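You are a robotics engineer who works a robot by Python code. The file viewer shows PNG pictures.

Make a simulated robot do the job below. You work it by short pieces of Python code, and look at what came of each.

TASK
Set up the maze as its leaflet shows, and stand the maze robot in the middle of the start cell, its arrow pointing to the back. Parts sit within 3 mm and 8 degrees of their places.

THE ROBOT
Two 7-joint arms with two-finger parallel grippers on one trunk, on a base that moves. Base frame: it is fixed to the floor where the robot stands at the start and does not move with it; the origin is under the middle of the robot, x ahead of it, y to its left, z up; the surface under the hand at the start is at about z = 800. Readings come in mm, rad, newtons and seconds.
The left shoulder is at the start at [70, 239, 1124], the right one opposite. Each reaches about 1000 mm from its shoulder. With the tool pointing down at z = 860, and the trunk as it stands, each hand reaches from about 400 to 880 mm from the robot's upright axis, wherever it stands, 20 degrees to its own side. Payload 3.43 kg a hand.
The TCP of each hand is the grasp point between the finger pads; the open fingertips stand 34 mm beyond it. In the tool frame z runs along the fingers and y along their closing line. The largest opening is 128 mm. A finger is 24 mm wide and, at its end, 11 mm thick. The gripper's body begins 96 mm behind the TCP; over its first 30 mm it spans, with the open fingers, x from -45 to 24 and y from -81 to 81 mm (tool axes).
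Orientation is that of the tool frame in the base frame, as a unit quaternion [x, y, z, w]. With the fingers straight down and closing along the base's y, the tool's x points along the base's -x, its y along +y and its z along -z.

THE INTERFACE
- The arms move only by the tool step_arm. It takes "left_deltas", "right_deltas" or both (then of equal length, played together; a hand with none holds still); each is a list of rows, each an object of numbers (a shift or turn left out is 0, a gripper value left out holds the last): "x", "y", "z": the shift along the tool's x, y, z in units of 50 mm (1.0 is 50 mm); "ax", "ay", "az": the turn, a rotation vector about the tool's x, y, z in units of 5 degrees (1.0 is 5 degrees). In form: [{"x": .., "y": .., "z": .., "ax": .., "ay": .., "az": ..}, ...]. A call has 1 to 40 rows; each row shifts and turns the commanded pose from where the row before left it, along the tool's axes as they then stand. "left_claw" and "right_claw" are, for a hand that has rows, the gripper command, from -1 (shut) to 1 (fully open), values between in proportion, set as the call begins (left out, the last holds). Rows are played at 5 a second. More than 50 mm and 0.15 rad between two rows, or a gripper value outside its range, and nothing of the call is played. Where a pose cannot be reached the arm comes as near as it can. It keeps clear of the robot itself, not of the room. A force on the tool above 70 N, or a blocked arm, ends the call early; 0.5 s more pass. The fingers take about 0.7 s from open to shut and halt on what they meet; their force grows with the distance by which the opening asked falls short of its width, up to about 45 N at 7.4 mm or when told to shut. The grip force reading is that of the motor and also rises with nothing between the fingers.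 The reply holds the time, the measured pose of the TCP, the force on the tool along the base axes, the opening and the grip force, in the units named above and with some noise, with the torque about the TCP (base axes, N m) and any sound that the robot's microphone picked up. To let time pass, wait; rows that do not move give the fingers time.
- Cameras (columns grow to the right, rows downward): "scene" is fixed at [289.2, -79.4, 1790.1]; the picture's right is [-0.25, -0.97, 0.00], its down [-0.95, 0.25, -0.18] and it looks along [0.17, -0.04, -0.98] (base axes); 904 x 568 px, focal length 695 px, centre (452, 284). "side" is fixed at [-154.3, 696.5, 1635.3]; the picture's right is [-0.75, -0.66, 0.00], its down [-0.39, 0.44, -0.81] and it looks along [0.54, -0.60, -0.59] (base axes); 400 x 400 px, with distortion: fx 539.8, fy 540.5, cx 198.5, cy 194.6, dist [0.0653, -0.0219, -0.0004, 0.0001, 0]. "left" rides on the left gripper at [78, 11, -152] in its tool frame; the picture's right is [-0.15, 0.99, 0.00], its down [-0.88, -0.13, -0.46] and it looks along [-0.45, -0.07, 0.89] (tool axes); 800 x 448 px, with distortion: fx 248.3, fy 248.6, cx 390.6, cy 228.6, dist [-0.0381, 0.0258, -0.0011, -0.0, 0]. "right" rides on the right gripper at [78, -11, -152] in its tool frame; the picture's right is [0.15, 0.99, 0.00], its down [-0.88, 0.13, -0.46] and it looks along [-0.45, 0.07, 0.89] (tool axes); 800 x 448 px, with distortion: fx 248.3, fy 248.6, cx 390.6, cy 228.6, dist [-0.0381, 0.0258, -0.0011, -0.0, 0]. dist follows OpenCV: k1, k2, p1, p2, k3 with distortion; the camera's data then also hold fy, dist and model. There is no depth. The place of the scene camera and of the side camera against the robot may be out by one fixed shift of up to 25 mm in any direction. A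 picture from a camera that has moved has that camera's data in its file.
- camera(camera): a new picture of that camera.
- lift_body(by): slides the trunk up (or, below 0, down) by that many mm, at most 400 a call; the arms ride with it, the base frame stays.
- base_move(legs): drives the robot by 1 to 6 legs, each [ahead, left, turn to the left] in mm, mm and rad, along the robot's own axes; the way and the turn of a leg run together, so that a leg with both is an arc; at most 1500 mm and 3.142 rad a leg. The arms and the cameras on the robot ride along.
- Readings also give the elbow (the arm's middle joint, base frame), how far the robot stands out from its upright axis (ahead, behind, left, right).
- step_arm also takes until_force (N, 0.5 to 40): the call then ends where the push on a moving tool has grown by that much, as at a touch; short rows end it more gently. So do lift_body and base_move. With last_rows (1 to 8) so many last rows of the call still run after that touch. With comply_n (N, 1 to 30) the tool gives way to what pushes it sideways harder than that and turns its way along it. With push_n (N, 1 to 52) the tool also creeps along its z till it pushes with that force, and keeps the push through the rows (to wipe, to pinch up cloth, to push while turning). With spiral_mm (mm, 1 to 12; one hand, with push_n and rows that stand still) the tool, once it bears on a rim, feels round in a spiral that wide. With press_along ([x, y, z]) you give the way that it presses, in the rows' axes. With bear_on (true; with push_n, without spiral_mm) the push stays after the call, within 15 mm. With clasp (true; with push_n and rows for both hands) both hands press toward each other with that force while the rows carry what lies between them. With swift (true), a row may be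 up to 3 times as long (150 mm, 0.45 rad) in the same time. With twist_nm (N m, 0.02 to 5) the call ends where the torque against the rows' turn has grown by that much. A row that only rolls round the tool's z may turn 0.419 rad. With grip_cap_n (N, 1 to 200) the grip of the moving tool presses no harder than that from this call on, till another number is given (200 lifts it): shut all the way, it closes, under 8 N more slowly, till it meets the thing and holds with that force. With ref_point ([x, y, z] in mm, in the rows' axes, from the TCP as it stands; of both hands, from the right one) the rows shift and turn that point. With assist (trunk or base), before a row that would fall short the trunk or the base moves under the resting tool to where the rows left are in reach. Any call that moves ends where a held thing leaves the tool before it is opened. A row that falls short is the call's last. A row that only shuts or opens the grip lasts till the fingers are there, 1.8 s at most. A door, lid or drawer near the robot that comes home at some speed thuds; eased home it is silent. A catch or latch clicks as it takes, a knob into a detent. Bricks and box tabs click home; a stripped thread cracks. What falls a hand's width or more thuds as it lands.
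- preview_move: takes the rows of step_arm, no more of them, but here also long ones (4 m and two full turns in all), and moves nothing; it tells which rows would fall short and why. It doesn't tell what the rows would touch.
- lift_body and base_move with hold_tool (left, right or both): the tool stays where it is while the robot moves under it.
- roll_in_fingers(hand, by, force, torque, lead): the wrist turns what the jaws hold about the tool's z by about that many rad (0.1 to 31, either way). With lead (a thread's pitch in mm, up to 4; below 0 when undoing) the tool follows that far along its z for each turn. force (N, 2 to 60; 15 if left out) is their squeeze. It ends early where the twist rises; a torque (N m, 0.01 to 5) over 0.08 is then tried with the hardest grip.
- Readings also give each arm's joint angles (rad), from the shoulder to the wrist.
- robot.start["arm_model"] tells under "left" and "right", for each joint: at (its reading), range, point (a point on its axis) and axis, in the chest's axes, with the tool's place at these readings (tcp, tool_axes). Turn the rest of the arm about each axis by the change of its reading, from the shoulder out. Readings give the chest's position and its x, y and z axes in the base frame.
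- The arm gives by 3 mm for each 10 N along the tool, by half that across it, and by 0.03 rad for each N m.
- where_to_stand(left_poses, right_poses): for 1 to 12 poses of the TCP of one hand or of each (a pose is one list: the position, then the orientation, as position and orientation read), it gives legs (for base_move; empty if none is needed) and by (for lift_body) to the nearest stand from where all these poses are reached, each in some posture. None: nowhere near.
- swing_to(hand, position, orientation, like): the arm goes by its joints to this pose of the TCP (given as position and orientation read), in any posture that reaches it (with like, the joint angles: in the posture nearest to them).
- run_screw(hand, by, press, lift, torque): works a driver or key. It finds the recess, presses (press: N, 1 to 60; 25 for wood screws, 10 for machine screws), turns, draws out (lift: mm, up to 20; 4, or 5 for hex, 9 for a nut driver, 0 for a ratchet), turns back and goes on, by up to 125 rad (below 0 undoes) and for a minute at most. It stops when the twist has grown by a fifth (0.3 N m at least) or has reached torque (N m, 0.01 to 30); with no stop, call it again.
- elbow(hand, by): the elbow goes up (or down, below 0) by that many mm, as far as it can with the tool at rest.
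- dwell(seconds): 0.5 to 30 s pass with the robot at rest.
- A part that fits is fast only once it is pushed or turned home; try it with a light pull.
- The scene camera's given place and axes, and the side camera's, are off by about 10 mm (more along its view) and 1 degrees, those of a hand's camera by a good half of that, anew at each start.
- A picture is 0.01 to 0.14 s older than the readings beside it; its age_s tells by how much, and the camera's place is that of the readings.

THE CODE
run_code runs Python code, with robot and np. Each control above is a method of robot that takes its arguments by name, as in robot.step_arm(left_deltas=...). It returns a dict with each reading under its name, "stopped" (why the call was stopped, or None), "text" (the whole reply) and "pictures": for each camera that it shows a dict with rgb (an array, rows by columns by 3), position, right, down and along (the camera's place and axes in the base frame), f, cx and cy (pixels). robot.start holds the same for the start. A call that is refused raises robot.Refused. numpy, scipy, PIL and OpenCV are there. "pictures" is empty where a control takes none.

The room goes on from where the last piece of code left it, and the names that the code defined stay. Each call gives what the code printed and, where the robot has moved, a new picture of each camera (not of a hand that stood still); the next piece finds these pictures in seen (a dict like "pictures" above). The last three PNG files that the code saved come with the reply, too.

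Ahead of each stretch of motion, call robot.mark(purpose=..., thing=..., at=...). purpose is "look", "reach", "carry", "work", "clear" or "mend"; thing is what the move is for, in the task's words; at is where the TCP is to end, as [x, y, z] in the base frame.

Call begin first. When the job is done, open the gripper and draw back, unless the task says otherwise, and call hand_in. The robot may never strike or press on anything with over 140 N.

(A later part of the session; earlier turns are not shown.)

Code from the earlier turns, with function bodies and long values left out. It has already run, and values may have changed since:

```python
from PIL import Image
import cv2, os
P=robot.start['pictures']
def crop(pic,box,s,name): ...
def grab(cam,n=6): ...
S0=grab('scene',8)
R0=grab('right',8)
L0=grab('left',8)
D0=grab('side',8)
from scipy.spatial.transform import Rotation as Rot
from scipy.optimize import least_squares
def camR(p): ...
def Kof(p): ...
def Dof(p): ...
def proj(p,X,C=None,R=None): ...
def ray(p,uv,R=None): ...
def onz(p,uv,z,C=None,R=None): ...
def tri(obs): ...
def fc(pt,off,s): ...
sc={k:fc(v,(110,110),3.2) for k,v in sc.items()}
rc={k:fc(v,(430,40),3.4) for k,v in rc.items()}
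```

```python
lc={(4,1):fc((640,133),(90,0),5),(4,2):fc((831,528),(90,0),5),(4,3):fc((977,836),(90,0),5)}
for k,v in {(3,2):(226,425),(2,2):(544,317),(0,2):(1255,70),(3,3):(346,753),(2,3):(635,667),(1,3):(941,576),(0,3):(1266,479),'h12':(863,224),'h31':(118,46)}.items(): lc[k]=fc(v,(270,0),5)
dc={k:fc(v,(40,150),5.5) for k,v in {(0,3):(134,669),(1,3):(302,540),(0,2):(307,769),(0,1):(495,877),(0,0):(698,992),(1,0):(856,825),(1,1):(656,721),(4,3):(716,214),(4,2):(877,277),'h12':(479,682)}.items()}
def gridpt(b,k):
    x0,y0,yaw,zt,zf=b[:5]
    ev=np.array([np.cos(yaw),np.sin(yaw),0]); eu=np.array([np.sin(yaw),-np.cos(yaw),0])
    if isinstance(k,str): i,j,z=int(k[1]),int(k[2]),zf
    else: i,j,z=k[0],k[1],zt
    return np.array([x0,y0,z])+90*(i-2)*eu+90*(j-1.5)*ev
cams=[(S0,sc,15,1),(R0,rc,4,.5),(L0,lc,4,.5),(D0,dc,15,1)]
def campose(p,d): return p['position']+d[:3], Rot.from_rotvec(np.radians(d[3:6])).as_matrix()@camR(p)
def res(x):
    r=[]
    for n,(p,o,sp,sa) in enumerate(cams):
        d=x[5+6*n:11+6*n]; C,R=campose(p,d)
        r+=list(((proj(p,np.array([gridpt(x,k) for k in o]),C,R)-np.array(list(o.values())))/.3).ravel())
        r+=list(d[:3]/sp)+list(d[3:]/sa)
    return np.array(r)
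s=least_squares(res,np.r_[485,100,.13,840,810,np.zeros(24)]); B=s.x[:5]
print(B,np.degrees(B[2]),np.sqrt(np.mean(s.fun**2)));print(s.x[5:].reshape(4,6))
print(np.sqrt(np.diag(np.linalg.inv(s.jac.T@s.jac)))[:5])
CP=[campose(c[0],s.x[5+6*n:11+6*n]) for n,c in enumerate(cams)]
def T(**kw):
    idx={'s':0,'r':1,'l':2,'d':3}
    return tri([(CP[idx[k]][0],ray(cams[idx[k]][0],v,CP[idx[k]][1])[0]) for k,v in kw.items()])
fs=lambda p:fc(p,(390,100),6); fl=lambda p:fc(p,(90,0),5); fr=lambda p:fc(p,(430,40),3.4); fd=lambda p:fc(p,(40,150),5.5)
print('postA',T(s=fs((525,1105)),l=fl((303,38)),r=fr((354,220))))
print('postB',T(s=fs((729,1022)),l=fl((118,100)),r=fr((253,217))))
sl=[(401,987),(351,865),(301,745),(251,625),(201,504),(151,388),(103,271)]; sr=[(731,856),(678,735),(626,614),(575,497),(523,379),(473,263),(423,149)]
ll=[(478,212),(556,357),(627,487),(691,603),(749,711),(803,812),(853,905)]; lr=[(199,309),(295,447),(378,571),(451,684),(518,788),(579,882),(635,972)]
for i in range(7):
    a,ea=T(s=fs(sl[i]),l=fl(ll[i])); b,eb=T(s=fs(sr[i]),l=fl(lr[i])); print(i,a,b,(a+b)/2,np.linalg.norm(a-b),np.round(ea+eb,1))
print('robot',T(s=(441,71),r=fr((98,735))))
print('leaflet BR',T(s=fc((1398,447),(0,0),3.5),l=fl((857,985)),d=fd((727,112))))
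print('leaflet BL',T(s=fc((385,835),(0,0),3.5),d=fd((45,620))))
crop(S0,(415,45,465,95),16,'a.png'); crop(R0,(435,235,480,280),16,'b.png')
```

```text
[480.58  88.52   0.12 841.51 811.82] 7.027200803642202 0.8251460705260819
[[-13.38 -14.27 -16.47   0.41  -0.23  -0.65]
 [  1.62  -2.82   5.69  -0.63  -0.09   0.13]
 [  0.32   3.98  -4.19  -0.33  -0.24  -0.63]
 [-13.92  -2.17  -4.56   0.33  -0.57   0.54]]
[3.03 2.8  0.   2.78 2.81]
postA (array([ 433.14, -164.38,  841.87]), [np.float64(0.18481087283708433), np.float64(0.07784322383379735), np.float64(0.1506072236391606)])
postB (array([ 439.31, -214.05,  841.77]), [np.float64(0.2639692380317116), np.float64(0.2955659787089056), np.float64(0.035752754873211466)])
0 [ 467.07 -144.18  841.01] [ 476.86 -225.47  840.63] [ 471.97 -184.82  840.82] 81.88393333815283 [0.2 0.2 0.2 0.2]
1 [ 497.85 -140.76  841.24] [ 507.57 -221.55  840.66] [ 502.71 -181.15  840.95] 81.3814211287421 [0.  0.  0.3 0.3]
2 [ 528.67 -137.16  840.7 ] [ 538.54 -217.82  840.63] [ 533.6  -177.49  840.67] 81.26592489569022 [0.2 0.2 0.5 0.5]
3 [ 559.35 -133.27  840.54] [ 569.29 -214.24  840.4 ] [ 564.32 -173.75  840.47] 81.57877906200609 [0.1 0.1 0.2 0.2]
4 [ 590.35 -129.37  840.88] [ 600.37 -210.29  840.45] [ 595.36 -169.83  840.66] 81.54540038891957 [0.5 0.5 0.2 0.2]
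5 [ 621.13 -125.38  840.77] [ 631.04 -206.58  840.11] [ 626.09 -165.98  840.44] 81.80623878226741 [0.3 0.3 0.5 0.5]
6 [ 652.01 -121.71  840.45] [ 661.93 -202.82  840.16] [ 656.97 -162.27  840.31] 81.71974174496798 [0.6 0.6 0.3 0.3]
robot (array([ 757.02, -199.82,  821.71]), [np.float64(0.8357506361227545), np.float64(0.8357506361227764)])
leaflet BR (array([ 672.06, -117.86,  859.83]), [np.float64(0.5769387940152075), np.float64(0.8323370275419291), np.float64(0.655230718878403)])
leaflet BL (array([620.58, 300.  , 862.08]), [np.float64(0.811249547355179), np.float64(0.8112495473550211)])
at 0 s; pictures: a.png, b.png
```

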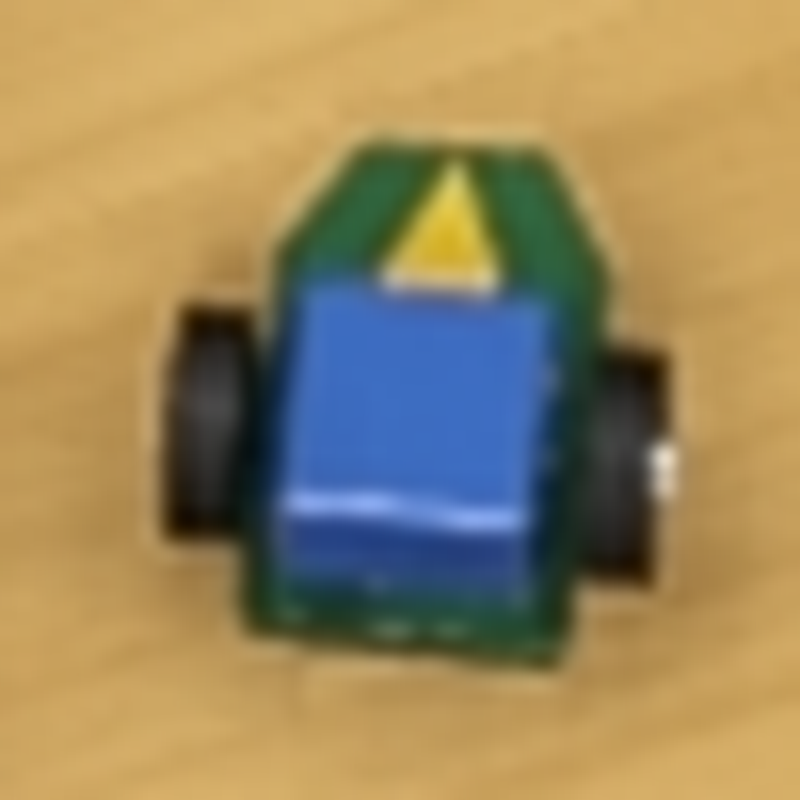

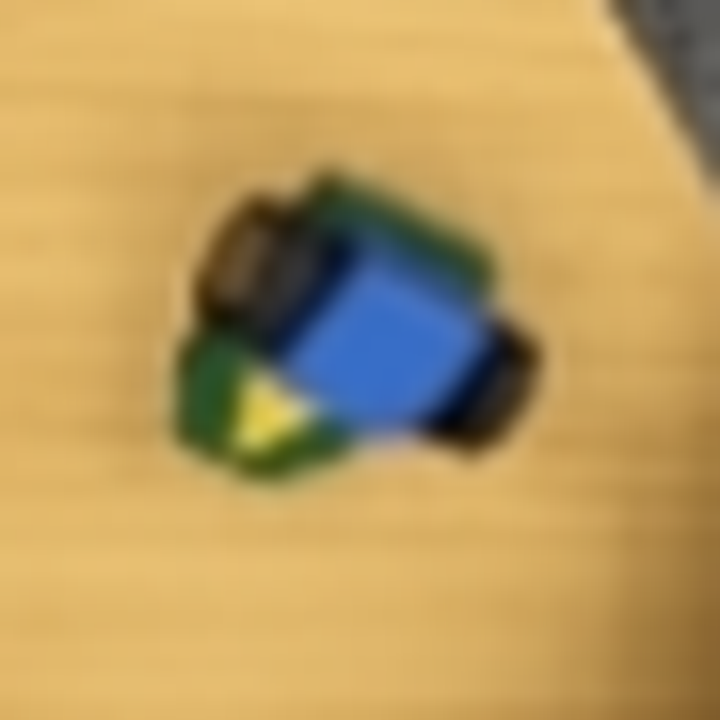

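```python
RD=np.diag([-1.,1,-1])
def Ry(deg): return Rot.from_euler('z',deg,degrees=True).as_matrix()@RD
def rowsfor(p0,R0_,poses):
    rows=[]
    for p,R in poses:
        d=R0_.T@(np.array(p)-p0)/50; a=np.degrees(Rot.from_matrix(R0_.T@R).as_rotvec())/5
        rows.append(dict(x=float(d[0]),y=float(d[1]),z=float(d[2]),ax=float(a[0]),ay=float(a[1]),az=float(a[2]))); p0=np.array(p,float);R0_=R
    return rows
st=robot.start
def pose(r,h): return np.array(r[h+'_position'],float),Rot.from_quat(r[h+'_orientation']).as_matrix()
def G(i,j,z): q=gridpt(B,(i,j)); q[2]=z; return q
targets={'postA':([433,-164,860],7),'postB':([439,-214,860],-15),'h12':(G(1,2,860),7),'h31':(G(3,1,860),7),'rack0+':([472,-185,860],97),'rack0-':([472,-185,860],-83),'rack6+':([657,-162,860],97),'rack6-':([657,-162,860],-83),
'w1':(G(1,1.5,860),7),'w2+':(G(1.5,2,860),97),'w2-':(G(1.5,2,860),-83),'w3':(G(2,2.5,860),7),'w4+':(G(1.5,0,860),97),'w4-':(G(1.5,0,860),-83),'w5':(G(2,.5,860),7),'bot':([757,-200,840],-20),'start':(G(.5,.5,850),7)}
for h in ['right','left']:
    p0,R_=pose(st,h)
    for k,(p,y) in targets.items():
        r=robot.preview_move(**{h+'_deltas':rowsfor(p0,R_,[([450,-170,930],Ry(7)),(np.array(p)+[0,0,60],Ry(y)),(p,Ry(y))])}); print(h,k,r['text'][:400])
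print(T(s=(357,0),d=fc((800,170),(0,60),6)))
```

```text
right postA every row is in reach
right postB every row is in reach
right h12 right hand would fall short: row 2, 3 (row 2: joint 1, 2 at its end (1 is at the shoulder); short by 318.0 mm and 0.0 rad; another posture of the arm reaches the last pose; with assist the robot looks for a place from which the rows are in reach)
right h31 right hand would fall short: row 2, 3 (row 2: joint 1, 2 at its end (1 is at the shoulder); short by 123.0 mm and 0.0 rad; another posture of the arm reaches the last pose; with assist the robot looks for a place from which the rows are in reach)
right rack0+ every row is in reach
right rack0- every row is in reach
right rack6+ right hand would fall short: row 2, 3 (row 2: joint 1, 2 at its end (1 is at the shoulder); short by 83.0 mm and 0.628 rad; another posture of the arm reaches the last pose; with assist the robot looks for a place from which the rows are in reach)
right rack6- right hand would fall short: row 2, 3 (row 2: joint 1, 2 at its end (1 is at the shoulder); short by 83.0 mm and 0.628 rad; another posture of the arm reaches the last pose; with assist the robot looks for a place from which the rows are in reach)
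right w1 right hand would fall short: row 2, 3 (row 2: joint 1, 2 at its end (1 is at the shoulder); short by 307.0 mm and 0.0 rad; another posture of the arm reaches the last pose; with assist the robot looks for a place from which the rows are in reach)
right w2+ right hand would fall short: row 2, 3 (row 2: joint 1, 2 at its end (1 is at the shoulder); short by 275.0 mm and 1.361 rad; another posture of the arm reaches the last pose; with assist the robot looks for a place from which the rows are in reach)
right w2- right hand would fall short: row 2, 3 (row 2: joint 1, 2 at its end (1 is at the shoulder); short by 275.0 mm and 1.361 rad; another posture of the arm reaches the last pose; with assist the robot looks for a place from which the rows are in reach)
right w3 right hand would fall short: row 2, 3 (row 2: joint 1, 2 at its end (1 is at the shoulder); short by 252.0 mm and 0.0 rad; another posture of the arm reaches the last pose; with assist the robot looks for a place from which the rows are in reach)
right w4+ right hand would fall short: row 2, 3 (row 2: joint 1, 2 at its end (1 is at the shoulder); short by 261.0 mm and 1.326 rad; another posture of the arm reaches the last pose; with assist the robot looks for a place from which the rows are in reach)
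right w4- right hand would fall short: row 2, 3 (row 2: joint 1, 2 at its end (1 is at the shoulder); short by 261.0 mm and 1.326 rad; another posture of the arm reaches the last pose; with assist the robot looks for a place from which the rows are in reach)
right w5 right hand would fall short: row 2, 3 (row 2: joint 1, 2 at its end (1 is at the shoulder); short by 212.0 mm and 0.0 rad; another posture of the arm reaches the last pose; with assist the robot looks for a place from which the rows are in reach)
right bot right hand would fall short: row 2, 3 (row 2: joint 1, 2 at its end (1 is at the shoulder); short by 156.0 mm and 0.244 rad; another posture of the arm reaches the last pose; with assist the robot looks for a place from which the rows are in reach)
right start right hand would fall short: row 2, 3 (row 2: joint 1, 2 at its end (1 is at the shoulder); short by 346.0 mm and 0.0 rad; another posture of the arm reaches the last pose; with assist the robot looks for a place from which the rows are in reach)
left postA every row is in reach
left postB every row is in reach
left h12 every row is in reach
left h31 every row is in reach
left rack0+ left hand would fall short: row 2, 3 (row 2: the arm would meet the robot's body; short by 1.0 mm and 0.052 rad; another posture of the arm reaches the last pose; with assist the robot looks for a place from which the rows are in reach)
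left rack0- every row is in reach
left rack6+ every row is in reach
left rack6- every row is in reach
left w1 every row is in reach
left w2+ every row is in reach
left w2- every row is in reach
left w3 every row is in reach
left w4+ left hand would fall short: row 2, 3 (row 2: joint 3, 4, 7 at its end (1 is at the shoulder); short by 34.0 mm and 0.175 rad; the last pose is in reach with the trunk moved by 100.0 mm; with assist the robot looks for a place from which the rows are in reach)
left w4- left hand would fall short: row 2, 3 (row 2: joint 4 at its end (1 is at the shoulder); short by 19.0 mm and 0.087 rad; the last pose is in reach with the trunk moved by 100.0 mm; with assist the robot looks for a place from which the rows are in reach)
left w5 every row is in reach
left bot left hand would fall short: row 2, 3 (row 2: joint 2 at its end (1 is at the shoulder); short by 61.0 mm and 0.087 rad; no clear posture reaches the last pose from here; it does with the base 200.0 mm ahead and 0.0 to the left; it does with the tool turned by [-0.175, -0.489, 0.0] rad about the base axes; with assist the robot looks for a place from which the rows are in reach)
left start left hand would fall short: row 2, 3 (row 2: joint 4 at its end (1 is at the shoulder); short by 18.0 mm and 0.0 rad; the last pose is in reach with the trunk moved by 50.0 mm; with assist the robot looks for a place from which the rows are in reach)
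(array([ 756.74,  -97.93, 1062.68]), [np.float64(12.363901662575225), np.float64(12.363901662575389)])
at 0 s; pictures: scene, side
```

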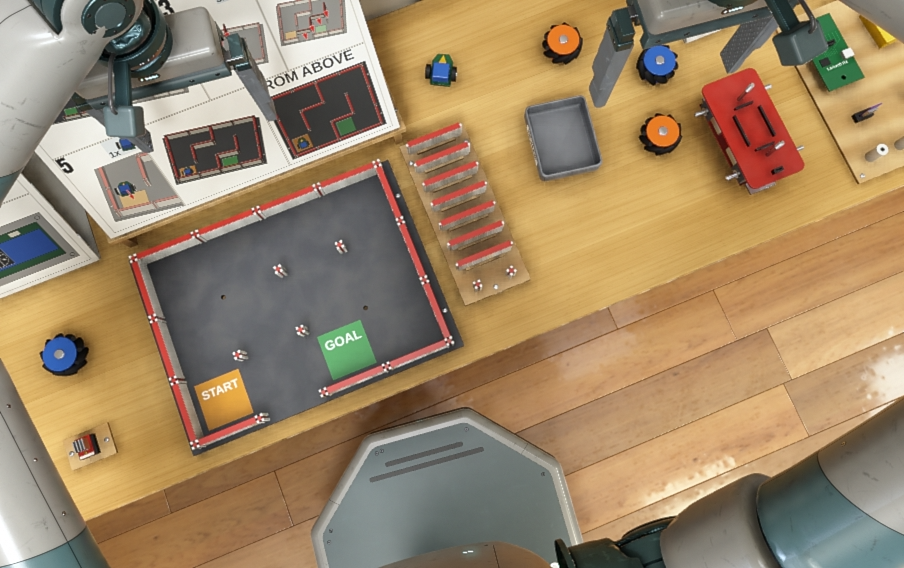

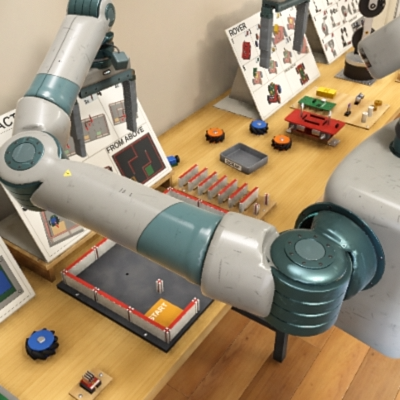

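```python
np.set_printoptions(precision=4)
for i in range(5):
    p=robot.camera(camera='left')['pictures']['left']; print(p['position'],p['right'],p['along'],p['age_s'])
print(st['left_orientation'],st['left_position'])
p0,R_=pose(st,'left'); pl=P['left']
print(R_.T@(pl['position']-p0)); print(R_.T@camR(pl))
a=robot.camera(camera='left')['pictures']['left']['rgb'].astype(float);b=robot.camera(camera='left')['pictures']['left']['rgb'].astype(float);print((a-b).std())
def q(y): return list(Rot.from_matrix(Ry(y)).as_quat())
L=[list(map(float,targets[k][0]))+q(targets[k][1]) for k in ['postA','h12','h31','rack0-','rack6-','w2-','w3','w4-','w5','bot','start']]
print(robot.where_to_stand(left_poses=L)['text'])
print(robot.where_to_stand(left_poses=L[:9])['text'])
print(robot.where_to_stand(right_poses=L[9:])['text'])
print(robot.where_to_stand(left_poses=L[9:])['text'])
```

```text
[ 572.1  100.5 1230. ] [0.1431 0.9897 0.0008] [ 0.4494 -0.0643 -0.891 ] 0.037
[ 572.1  100.5 1230. ] [0.1431 0.9897 0.0008] [ 0.4494 -0.0643 -0.891 ] 0.037
[ 572.1  100.5 1230. ] [0.1431 0.9897 0.0008] [ 0.4494 -0.0643 -0.891 ] 0.037
[ 572.1  100.5 1230. ] [0.1431 0.9897 0.0008] [ 0.4494 -0.0643 -0.891 ] 0.037
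[ 572.1  100.5 1230. ] [0.1431 0.9897 0.0008] [ 0.4494 -0.0643 -0.891 ] 0.037
[0.0, 1.0, 0.001, -0.001] [649.0, 90.8, 1077.1]
[  77.2056   10.0056 -152.7262]
[[-0.1431 -0.8809 -0.4512]
 [ 0.9897 -0.1269 -0.0661]
 [ 0.0009 -0.456   0.89  ]]
5.91591300686637
legs: [[150.0, -225.0, 0.0]]
by: -300.0
legs: [[0.0, -300.0, 0.0]]
by: 0.0
legs: [[75.0, 0.0, 0.0]]
by: 0.0
legs: [[75.0, -225.0, 0.0], [0.0, 0.0, -0.262]]
by: 100.0
at 0 s; pictures: scene, side
```

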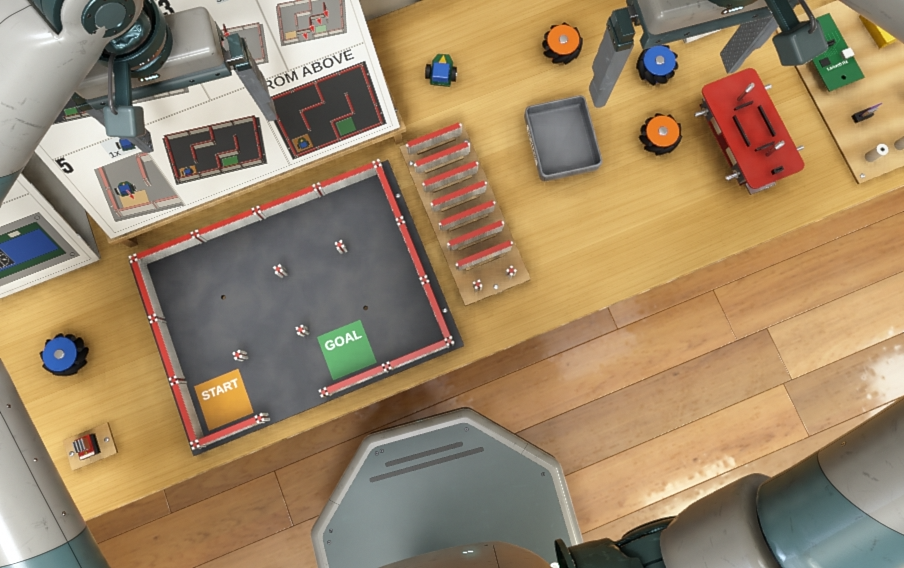

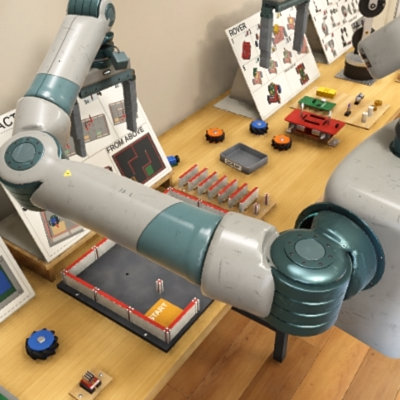

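```python
np.set_printoptions(precision=2)
from scipy.spatial.transform import Slerp
last=st
LOG=[]
def yawof(R):
    M=R@RD.T; return np.degrees(np.arctan2(M[1,0],M[0,0]))
def show(r,h='left'):
    p,R=pose(r,h)
    print('t',r['clock'],'pos',p,'yaw %.2f'%yawof(R),'tilt',np.degrees(R[:2,2]),'F',r[h+'_contact_force'],'T',r[h+'_ft_torque'],'gap',r[h+'_finger_gap'],'grip',r[h+'_grip_force'],'stop',r['stopped'])
    print('   q',r[h+'_joint angles'],'elbow',r[h+'_elbow'],'chest',r['chest position'],'base',r['robot x, y, heading'])
def path(p0,R0_,wps,step=40,astep=7.5,rnd=25,minrows=2):
    # wps: list of (pos,R); corners rounded, eased in and out
    ps=[np.array(p0,float)]+[np.array(w[0],float) for w in wps]; Rs=[R0_]+[w[1] for w in wps]
    seg=[max(np.linalg.norm(ps[i+1]-ps[i]),np.degrees(Rot.from_matrix(Rs[i].T@Rs[i+1]).magnitude())/astep*step,1e-3) for i in range(len(wps))]
    cum=np.r_[0,np.cumsum(seg)]; Lt=cum[-1]; sl_=Slerp(cum,Rot.from_matrix(np.array(Rs))); ps=np.array(ps)
    n=minrows
    while True:
        w=np.minimum(1,np.minimum(np.arange(1,n+1),np.arange(n,0,-1))/3.)
        if w.sum()*step>=Lt: break
        n+=1
    ss=np.minimum(np.cumsum(w)/w.sum()*Lt,Lt); out=[]
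    for s_ in ss:
        h=min(rnd,s_,Lt-s_); u=np.linspace(s_-h,s_+h,9)
        out.append((np.array([np.interp(u,cum,ps[:,k]).mean() for k in range(3)]),sl_(np.clip(u,0,Lt)).mean().as_matrix()))
    return out
def go(wps,gap=None,h='left',step=40,astep=7.5,rnd=25,hold=0,minrows=2,check=True,**kw):
    global last
    p0,R_=pose(last,h) if h=='right' or 'toolpose' not in globals() else toolpose()
    rows=rowsfor(p0,R_,path(p0,R_,wps,step,astep,rnd,minrows))+[{'x':0.}]*hold
    if check:
        t=robot.preview_move(**{h+'_deltas':rows})['text']
        if 'every row' not in t: print('NOT MOVED',t); return None
    a={h+'_deltas':rows}
    if gap is not None: a[h+'_claw']=float(np.clip(gap/64-1,-1,1))
    last=robot.step_arm(**a,**kw); show(last,h)
    LOG.append(({k:v for k,v in last.items() if k!='pictures'},{k:v for k,v in robot.camera(camera=h)['pictures'][h].items() if k!='rgb'},h))
    return last
robot.mark(purpose='reach',thing='post',at=[433,-164,858])
r=go([([510,-60,985],Ry(4))],gap=44)
print(r['text'])
L1=grab('left',10); S1=grab('scene',10)
crop(S1,(0,0,420,260),3.5,'a.png'); crop(L1,(200,0,800,330),2.5,'b.png')
```

```text
t 2.8 pos [508.2 -59.4 984.7] yaw 4.13 tilt [ 0.12 -0.11] F [-0.4, 0.7, 0.3] T [0.03, -0.02, 0.03] gap 44.5 grip 0.0 stop None
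   q [1.709, 0.168, -1.464, 1.792, 1.726, -1.662, 1.709] elbow [490.6, 278.2, 1185.9] chest [5.2, -1.4, 1123.4] base [-1.7, -0.6, -0.002]
clock: 2.8
left_position: [508.2, -59.4, 984.7]
left_orientation: [-0.036, 0.999, -0.001, 0.001]
left_contact_force: [-0.4, 0.7, 0.3]
left_ft_torque: [0.03, -0.02, 0.03]
left_finger_gap: 44.5
left_grip_force: 0.0
left_joint angles: [1.709, 0.168, -1.464, 1.792, 1.726, -1.662, 1.709]
left_elbow: [490.6, 278.2, 1185.9]
right_position: [540.8, -383.2, 1144.9]
right_orientation: [0.0, 1.0, 0.001, -0.002]
right_contact_force: [-0.5, 0.7, 0.6]
right_ft_torque: [-0.03, -0.01, 0.0]
right_finger_gap: 128.1
right_grip_force: 0.1
right_joint angles: [-0.424, 2.391, 0.534, 1.721, 2.292, -1.431, 0.496]
right_elbow: [229.3, -519.3, 1408.6]
left joints allow a turn about the tool's z of: [4.712, -2.094]
trunk travel left (down, up): [-604.0, 336.0]
robot x, y, heading: [-1.7, -0.6, -0.002]
stands out: [595.0, 299.0, 337.0, 609.0]
chest position: [5.2, -1.4, 1123.4]
chest axes: [[1.0, 0.0, -0.0039], [0.0, 1.0, 0.0015], [0.0039, -0.0015, 1.0]]
at 3 s; pictures: scene, left, side, a.png, b.png
```

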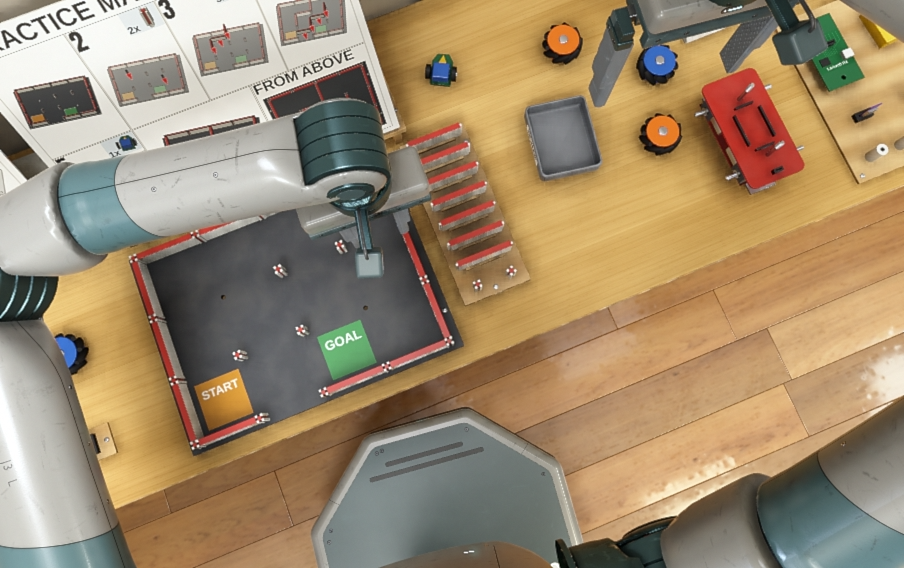

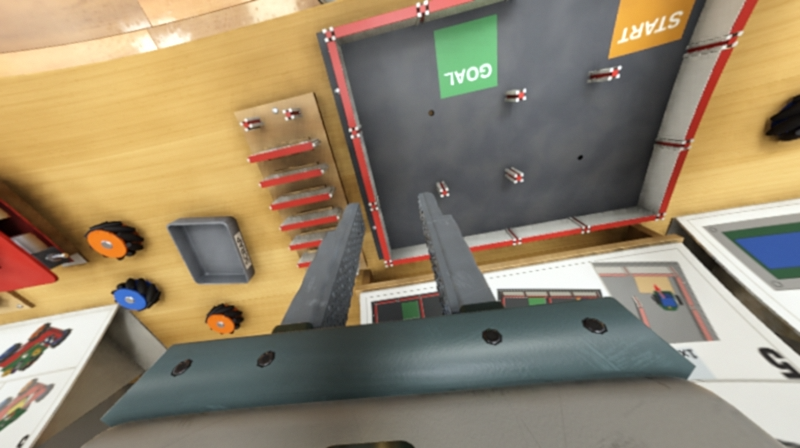

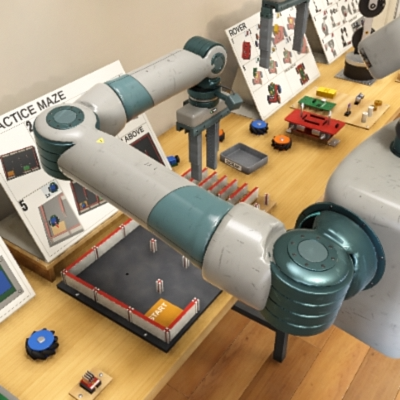

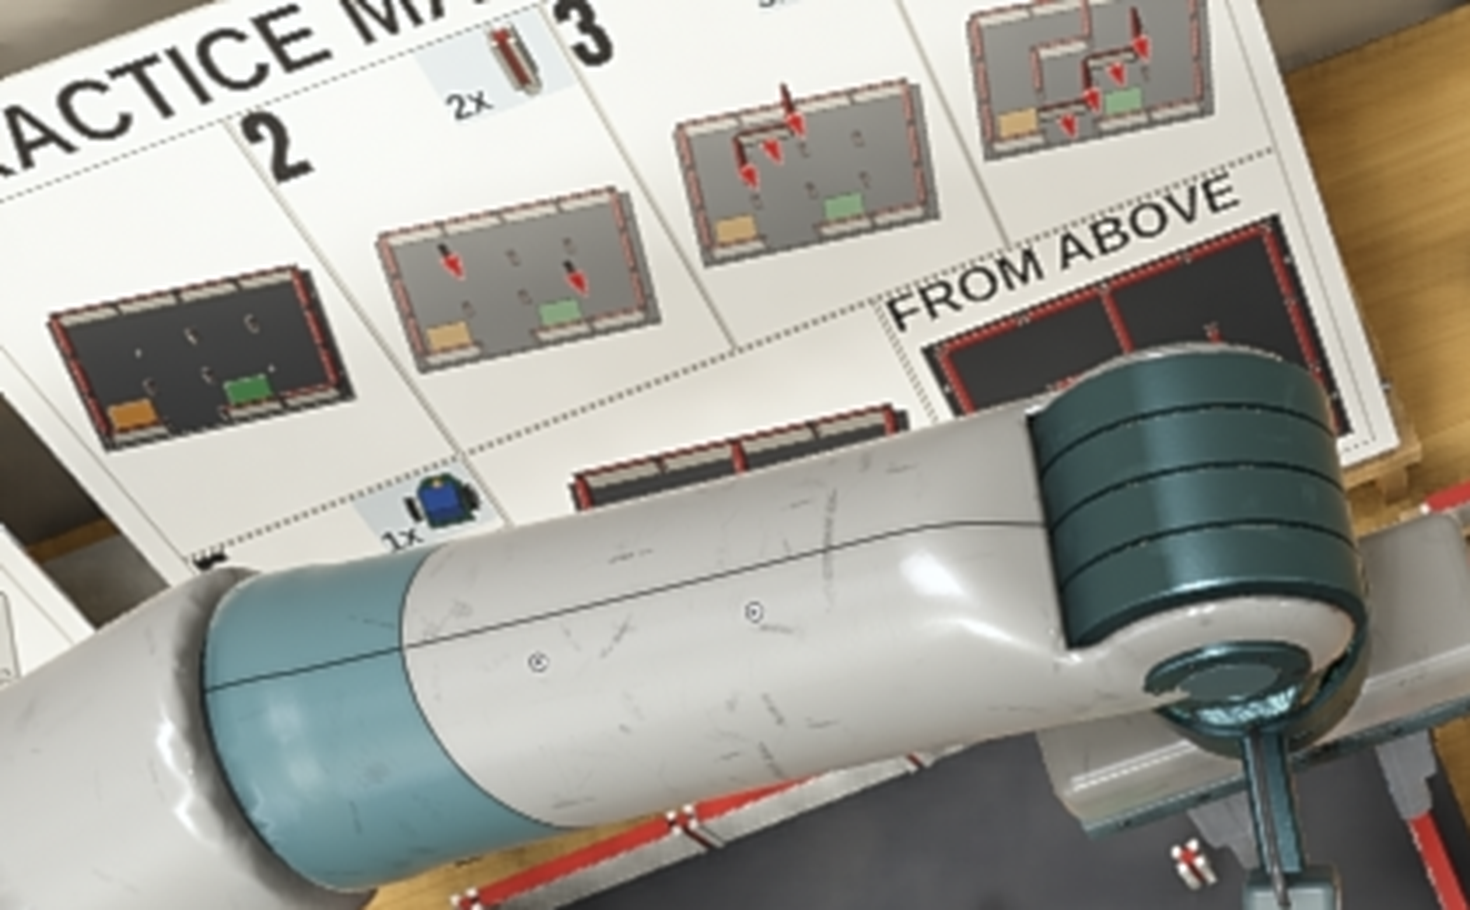

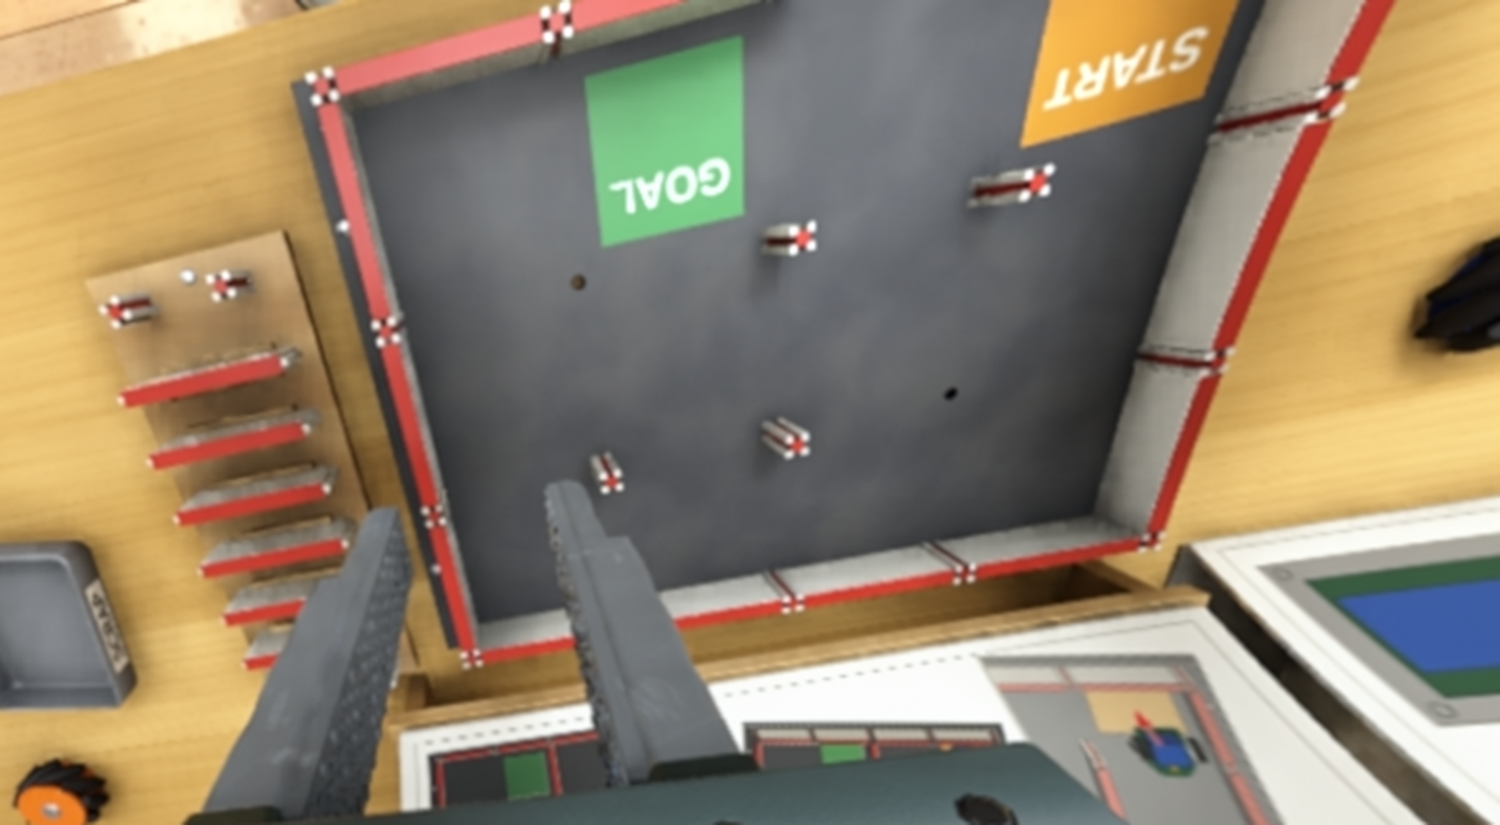

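```python
def tiles(pic,cs,hw,s,name,cols=3,hh=None):
    hh=hh or hw
    im=Image.fromarray(pic['rgb']); rows=(len(cs)+cols-1)//cols
    out=Image.new('RGB',(cols*2*hw*s,rows*2*hh*s))
    for n,c in enumerate(cs):
        x,y=int(round(c[0])),int(round(c[1])); out.paste(im.crop((x-hw,y-hh,x+hw,y+hh)).resize((2*hw*s,2*hh*s),Image.BICUBIC),((n%cols)*2*hw*s,(n//cols)*2*hh*s))
    out.save(name)
tiles(L1,[(329,35),(422,15),(355,132),(517,96),(290,114),(250,124)],20,12,'a.png')
crop(S1,(115,0,175,40),18,'b.png')
crop(L1,(320,170,470,250),9,'c.png')
```

```text
at 3 s; pictures: a.png, b.png, c.png
```

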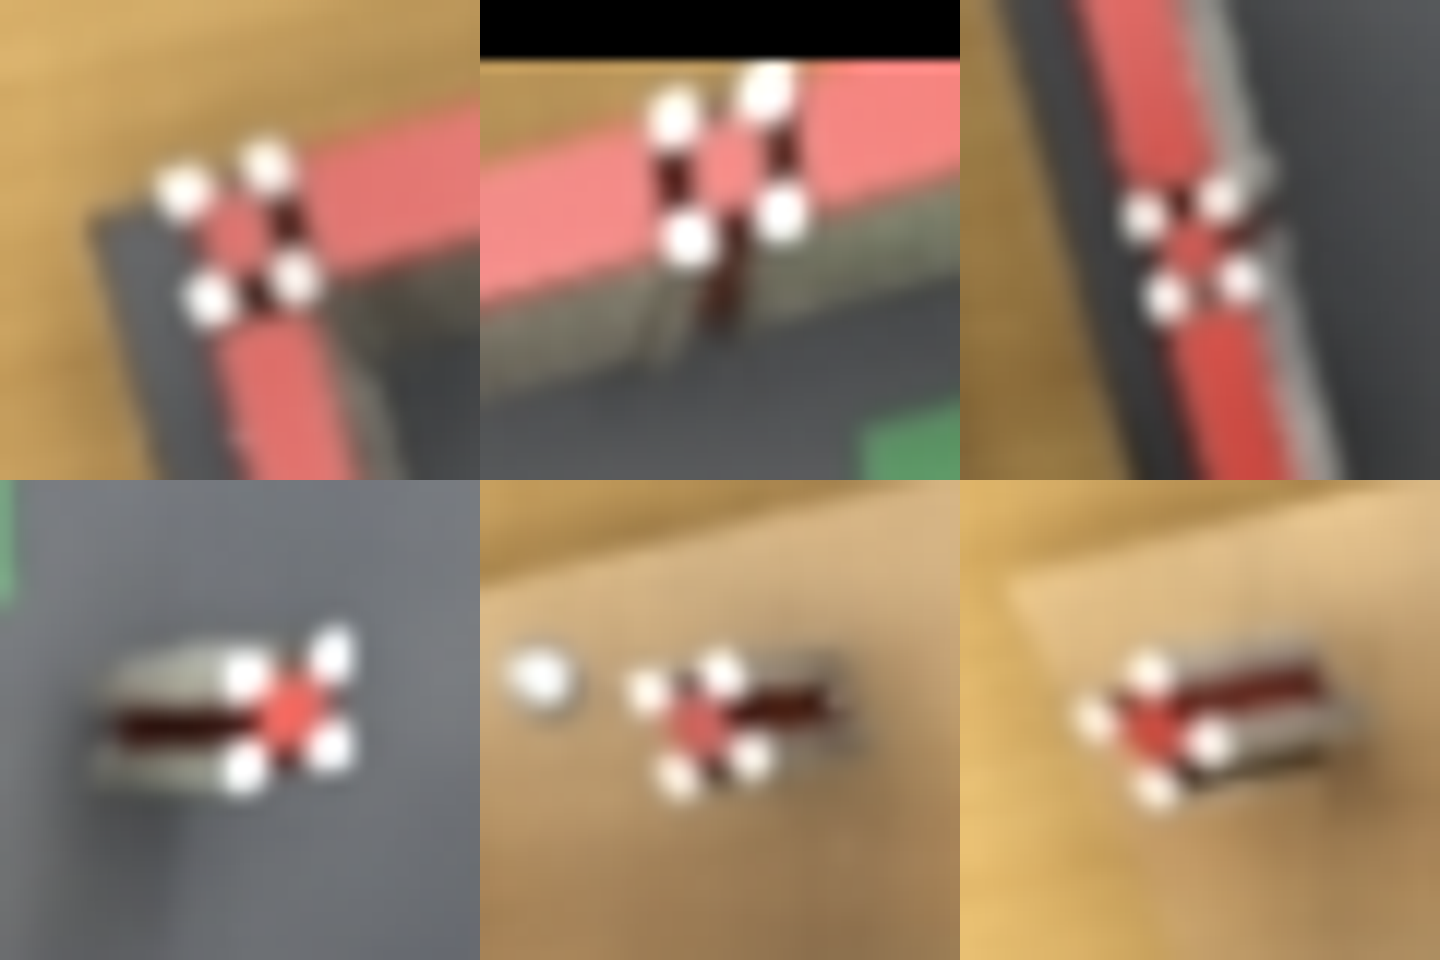

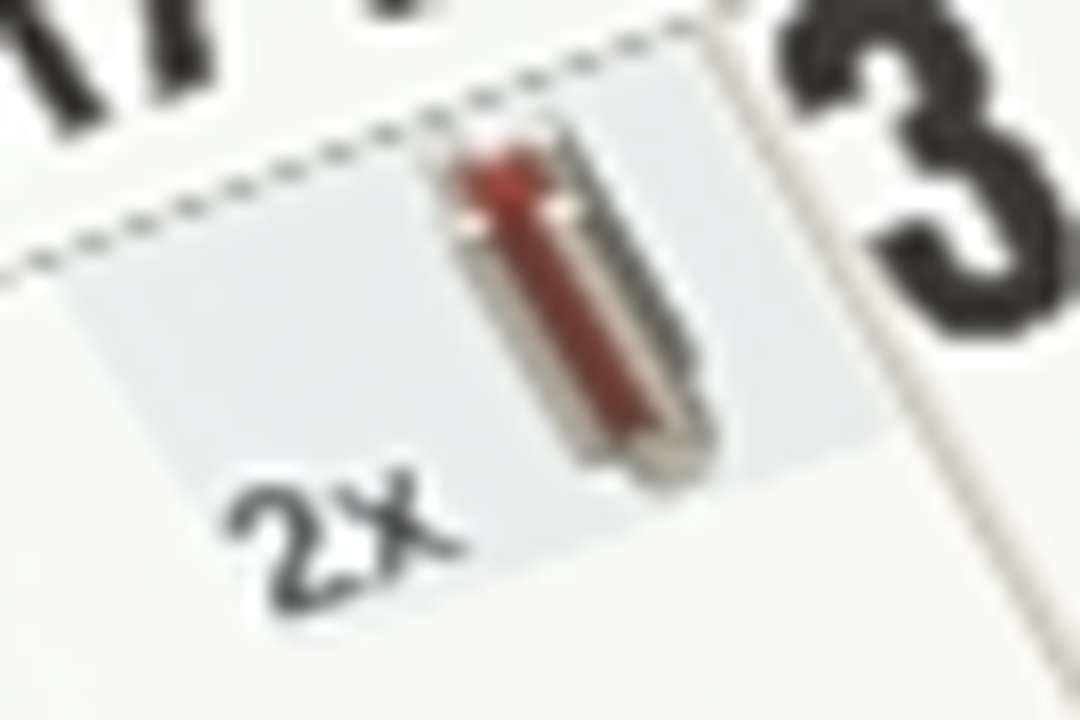

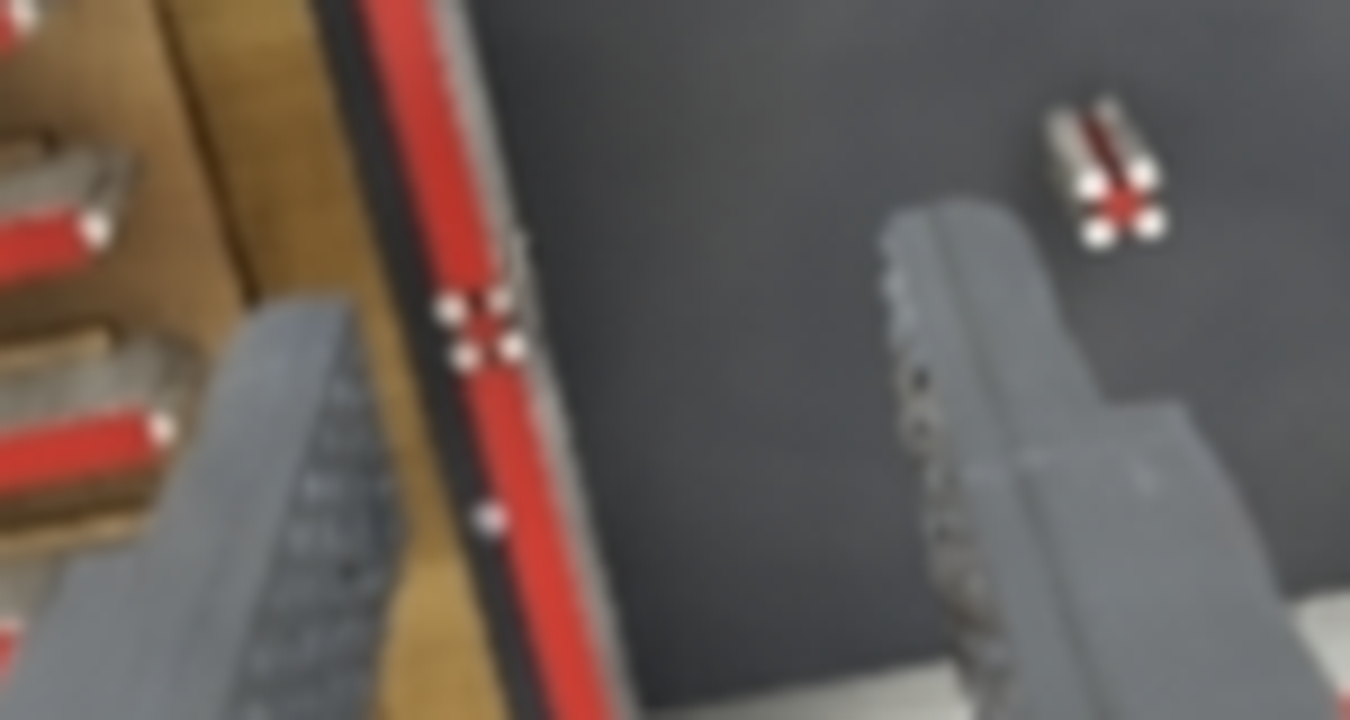

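```python
from scipy.ndimage import gaussian_filter, map_coordinates
def Rz(d): return Rot.from_euler('z',d,degrees=True).as_matrix()
class ROI:
    def __init__(s,p,C,R,pts,m=4,ss=4):
        uv=proj(p,pts,C,R); H,W=p['rgb'].shape[:2]
        s.x0,s.y0=np.maximum(np.floor(uv.min(0)-m),0).astype(int); s.x1,s.y1=np.minimum(np.ceil(uv.max(0)+m+1),[W,H]).astype(int)
        s.ss=ss; s.h=s.y1-s.y0; s.w=s.x1-s.x0; rs=np.random.RandomState(0)
        xs=s.x0-.5+(np.arange(s.w*ss)+.5)/ss; ys=s.y0-.5+(np.arange(s.h*ss)+.5)/ss
        g=np.stack(np.meshgrid(xs,ys),-1).reshape(-1,2); g=g+rs.uniform(-.5,.5,g.shape)/ss
        s.d=ray(p,g,R).astype(np.float32); s.C=C; s.R=R; s.p=p; s.im=p['rgb'][s.y0:s.y1,s.x0:s.x1].astype(float)
        s.pix=np.stack(np.meshgrid(np.arange(s.x0,s.x1),np.arange(s.y0,s.y1)),-1).reshape(-1,2).astype(float)
    def labels(s,o,Ro,boxes):
        c=(Ro.T@(s.C-o)).astype(np.float32); inv=1/(s.d@Ro.astype(np.float32)+1e-9); inv=inv.T.copy()
        zb=np.full(inv.shape[1],1e9,np.float32); lab=np.zeros(inv.shape[1],int)
        for lo,hi,ls in boxes:
            t1=(np.float32(lo)-c)[:,None]*inv; t2=(np.float32(hi)-c)[:,None]*inv
            tn=np.minimum(t1,t2); tf=np.maximum(t1,t2).min(0); t=tn.max(0); k=np.nonzero((t<tf)&(t<zb))[0]
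            zb[k]=t[k]; lab[k]=np.array(ls)[tn[:,k].argmax(0)]
        return lab.reshape(s.h*s.ss,s.w*s.ss)
    def fit(s,lab,w,sig,n):
        A=[]
        for l in range(n):
            m=(lab==l).astype(np.float32)
            if m.sum()<1: continue
            m=cv2.GaussianBlur(m,(0,0),sig*s.ss); A.append(m.reshape(s.h,s.ss,s.w,s.ss).mean((1,3)).ravel())
        A=np.array(A,float).T; Y=s.im.reshape(-1,3); Aw=A*w[:,None]
        co=np.linalg.solve(Aw.T@Aw+1e-3*np.eye(A.shape[1]),Aw.T@((Y-128)*w[:,None])); s.model=(A@co+128).reshape(s.h,s.w,3)
        return ((s.model.reshape(-1,3)-Y)*w[:,None]).ravel()
def postboxes(c=4.3,a=1.6,k=2.8,walls=(),wt=4.5,H=30):
    b=[([-k,-k,-H],[k,k,0],(3,3,2))]
    for sx in (-1,1):
        for sy in (-1,1): b.append(([sx*c-a,sy*c-a,-H],[sx*c+a,sy*c+a,0],(4,5,1)))
    for n,(dx,dy) in enumerate(walls):
        e=c+a+.2
        if dx: lo,hi=[min(dx*e,dx*80),-wt,-H],[max(dx*e,dx*80),wt,0]
        else: lo,hi=[-wt,min(dy*e,dy*80),-H],[wt,max(dy*e,dy*80),0]
        b.append((lo,hi,(3,7,8+n) if dx else (6,3,8+n)))
    return b
WALLS=set()
for i in range(4): WALLS|={((i,3),(i+1,3))}|({((i,0),(i+1,0))} if i!=1 else set())
for j in range(3): WALLS|={((0,j),(0,j+1)),((4,j),(4,j+1))}
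def wallsat(k):
    o=[]
    for a,b in WALLS:
        if k==a: o.append((b[1]-a[1],-(b[0]-a[0])))
        if k==b: o.append((a[1]-b[1],-(a[0]-b[0])))
    return o
def coarse(p,C,R,X,yaw,rad=6,c=4.3):
    im=p['rgb'].astype(float); wh=im.min(2); rd=im[...,0]-im[...,1]
    g=np.stack(np.meshgrid(np.arange(-rad,rad+.1,.5),np.arange(-rad,rad+.1,.5),[0.]),-1).reshape(-1,3)+X
    smp=lambda I,o: map_coordinates(I,proj(p,g+Rz(yaw)@np.array(o),C,R)[:,::-1].T,order=1)
    dots=np.array([smp(wh,[sx*c,sy*c,0]) for sx in(-1,1) for sy in(-1,1)])
    sc_=dots.mean(0)+dots.min(0)+smp(rd,[0,0,0])*.5-np.mean([smp(wh,o) for o in([c,0,0],[-c,0,0],[0,c,0],[0,-c,0])],0)
    return g[sc_.argmax()]
PG=dict(c=4.3,a=1.6,k=2.8)
def fitpost(p,C,R,X,yaw,walls=(),sig=.7,rad=6,free=False,fyaw=False):
    X=coarse(p,C,R,X,yaw,rad,PG['c']) if rad else np.array(X,float)
    ro=ROI(p,C,R,X+np.array([[a,b,0] for a in(-10,10) for b in(-10,10)]),m=2)
    q_=(onz(p,ro.pix,X[2],C,R)-X)@Rz(yaw); w=np.clip((8.5-np.abs(q_[:,:2]).max(1))/2,0,1)
    def f(x):
        x=x-10; g=dict(PG); s_=sig; y=yaw
        if fyaw or free: y=yaw+x[2]*8
        if free: g=dict(c=PG['c']+x[3],a=PG['a']+x[4],k=PG['k']+x[5]); s_=sig+x[6]*.5
        return ro.fit(ro.labels(X+[x[0],x[1],0],Rz(y),postboxes(walls=walls,**g)),w,max(s_,.1),12)
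    n=7 if free else 3 if fyaw else 2
    s=least_squares(f,np.full(n,10.),diff_step=.015,jac='3-point',max_nfev=10,xtol=1e-3); r=f(s.x); x=s.x-10
    Xn=X+[x[0],x[1],0]
    return dict(X=Xn,uv=proj(p,Xn,C,R)[0],rms=np.sqrt((r**2).sum()/3/(w**2).sum()),x=x,ro=ro,yaw=yaw+(x[2]*8 if n>2 else 0))
# first guess of the hand camera's error, in its own axes
dC=camR(L0).T@(CP[2][0]-L0['position']); dR=camR(L0).T@CP[2][1]
HE=np.r_[dC,np.degrees(Rot.from_matrix(dR).as_rotvec())]
def cam(p,he=None):
    he=HE if he is None else he; R=camR(p)
    return p['position']+R@he[:3], R@Rot.from_rotvec(np.radians(he[3:6])).as_matrix()
C,R=cam(L1)
import time;t=time.time()
for k in [(4,0),(3,0),(4,1),(2,1),(3,2),(2,2),(1,1)]:
    f=fitpost(L1,C,R,gridpt(B,k),7,wallsat(k),free=True); print(k,f['X']-gridpt(B,k),f['x'],f['rms'])
print(time.time()-t)
```

```text
(4, 0) [0.74 1.27 0.  ] [-0.26  0.27 -0.02 -0.93  0.09 -0.1   0.52] 15.507781324597817
(3, 0) [1.01 0.85 0.  ] [ 0.01 -0.15  0.08 -0.86  0.12 -0.14  0.24] 10.81102198669543
(4, 1) [0.39 1.05 0.  ] [ 0.39  0.05  0.   -0.74  0.11 -0.05  0.46] 10.409028909292202
(2, 1) [0.69 0.21 0.  ] [ 0.19  0.21  0.11 -0.75  0.15 -0.17  0.37] 13.823874765815656
(3, 2) [-0.11  0.46  0.  ] [-0.11 -0.04  0.11 -0.74 -0.37  0.05  0.69] 10.3216766793708
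(2, 2) [ 0.21 -0.06  0.  ] [ 0.21 -0.06  0.01 -0.76 -0.02  0.28  0.68] 6.62070721276496
(1, 1) [ 0.74 -0.2   0.  ] [ 0.24  0.3   0.17 -0.81  0.07 -0.28  0.28] 10.946860510512783
1.2655184268951416
at 3 s; pictures: none, as the robot has not moved
```

```python
PG=dict(c=3.55,a=1.6,k=2.6)
r=go([([433,-164,900],Ry(7))],gap=30)
L2=grab('left',10)
crop(L2,(250,60,550,280),5,'a.png')
```

```text
t 4.5 pos [ 436.4 -165.6  899. ] yaw 6.65 tilt [0.11 0.01] F [0.3, 0.7, -1.3] T [-0.04, -0.06, 0.02] gap 29.4 grip 0.1 stop None
   q [1.6, -0.086, -1.564, 1.768, 1.595, -1.567, 1.972] elbow [494.8, 170.6, 1137.7] chest [4.9, -1.6, 1122.4] base [-1.7, -0.6, -0.002]
at 5 s; pictures: scene, left, side, a.png
```

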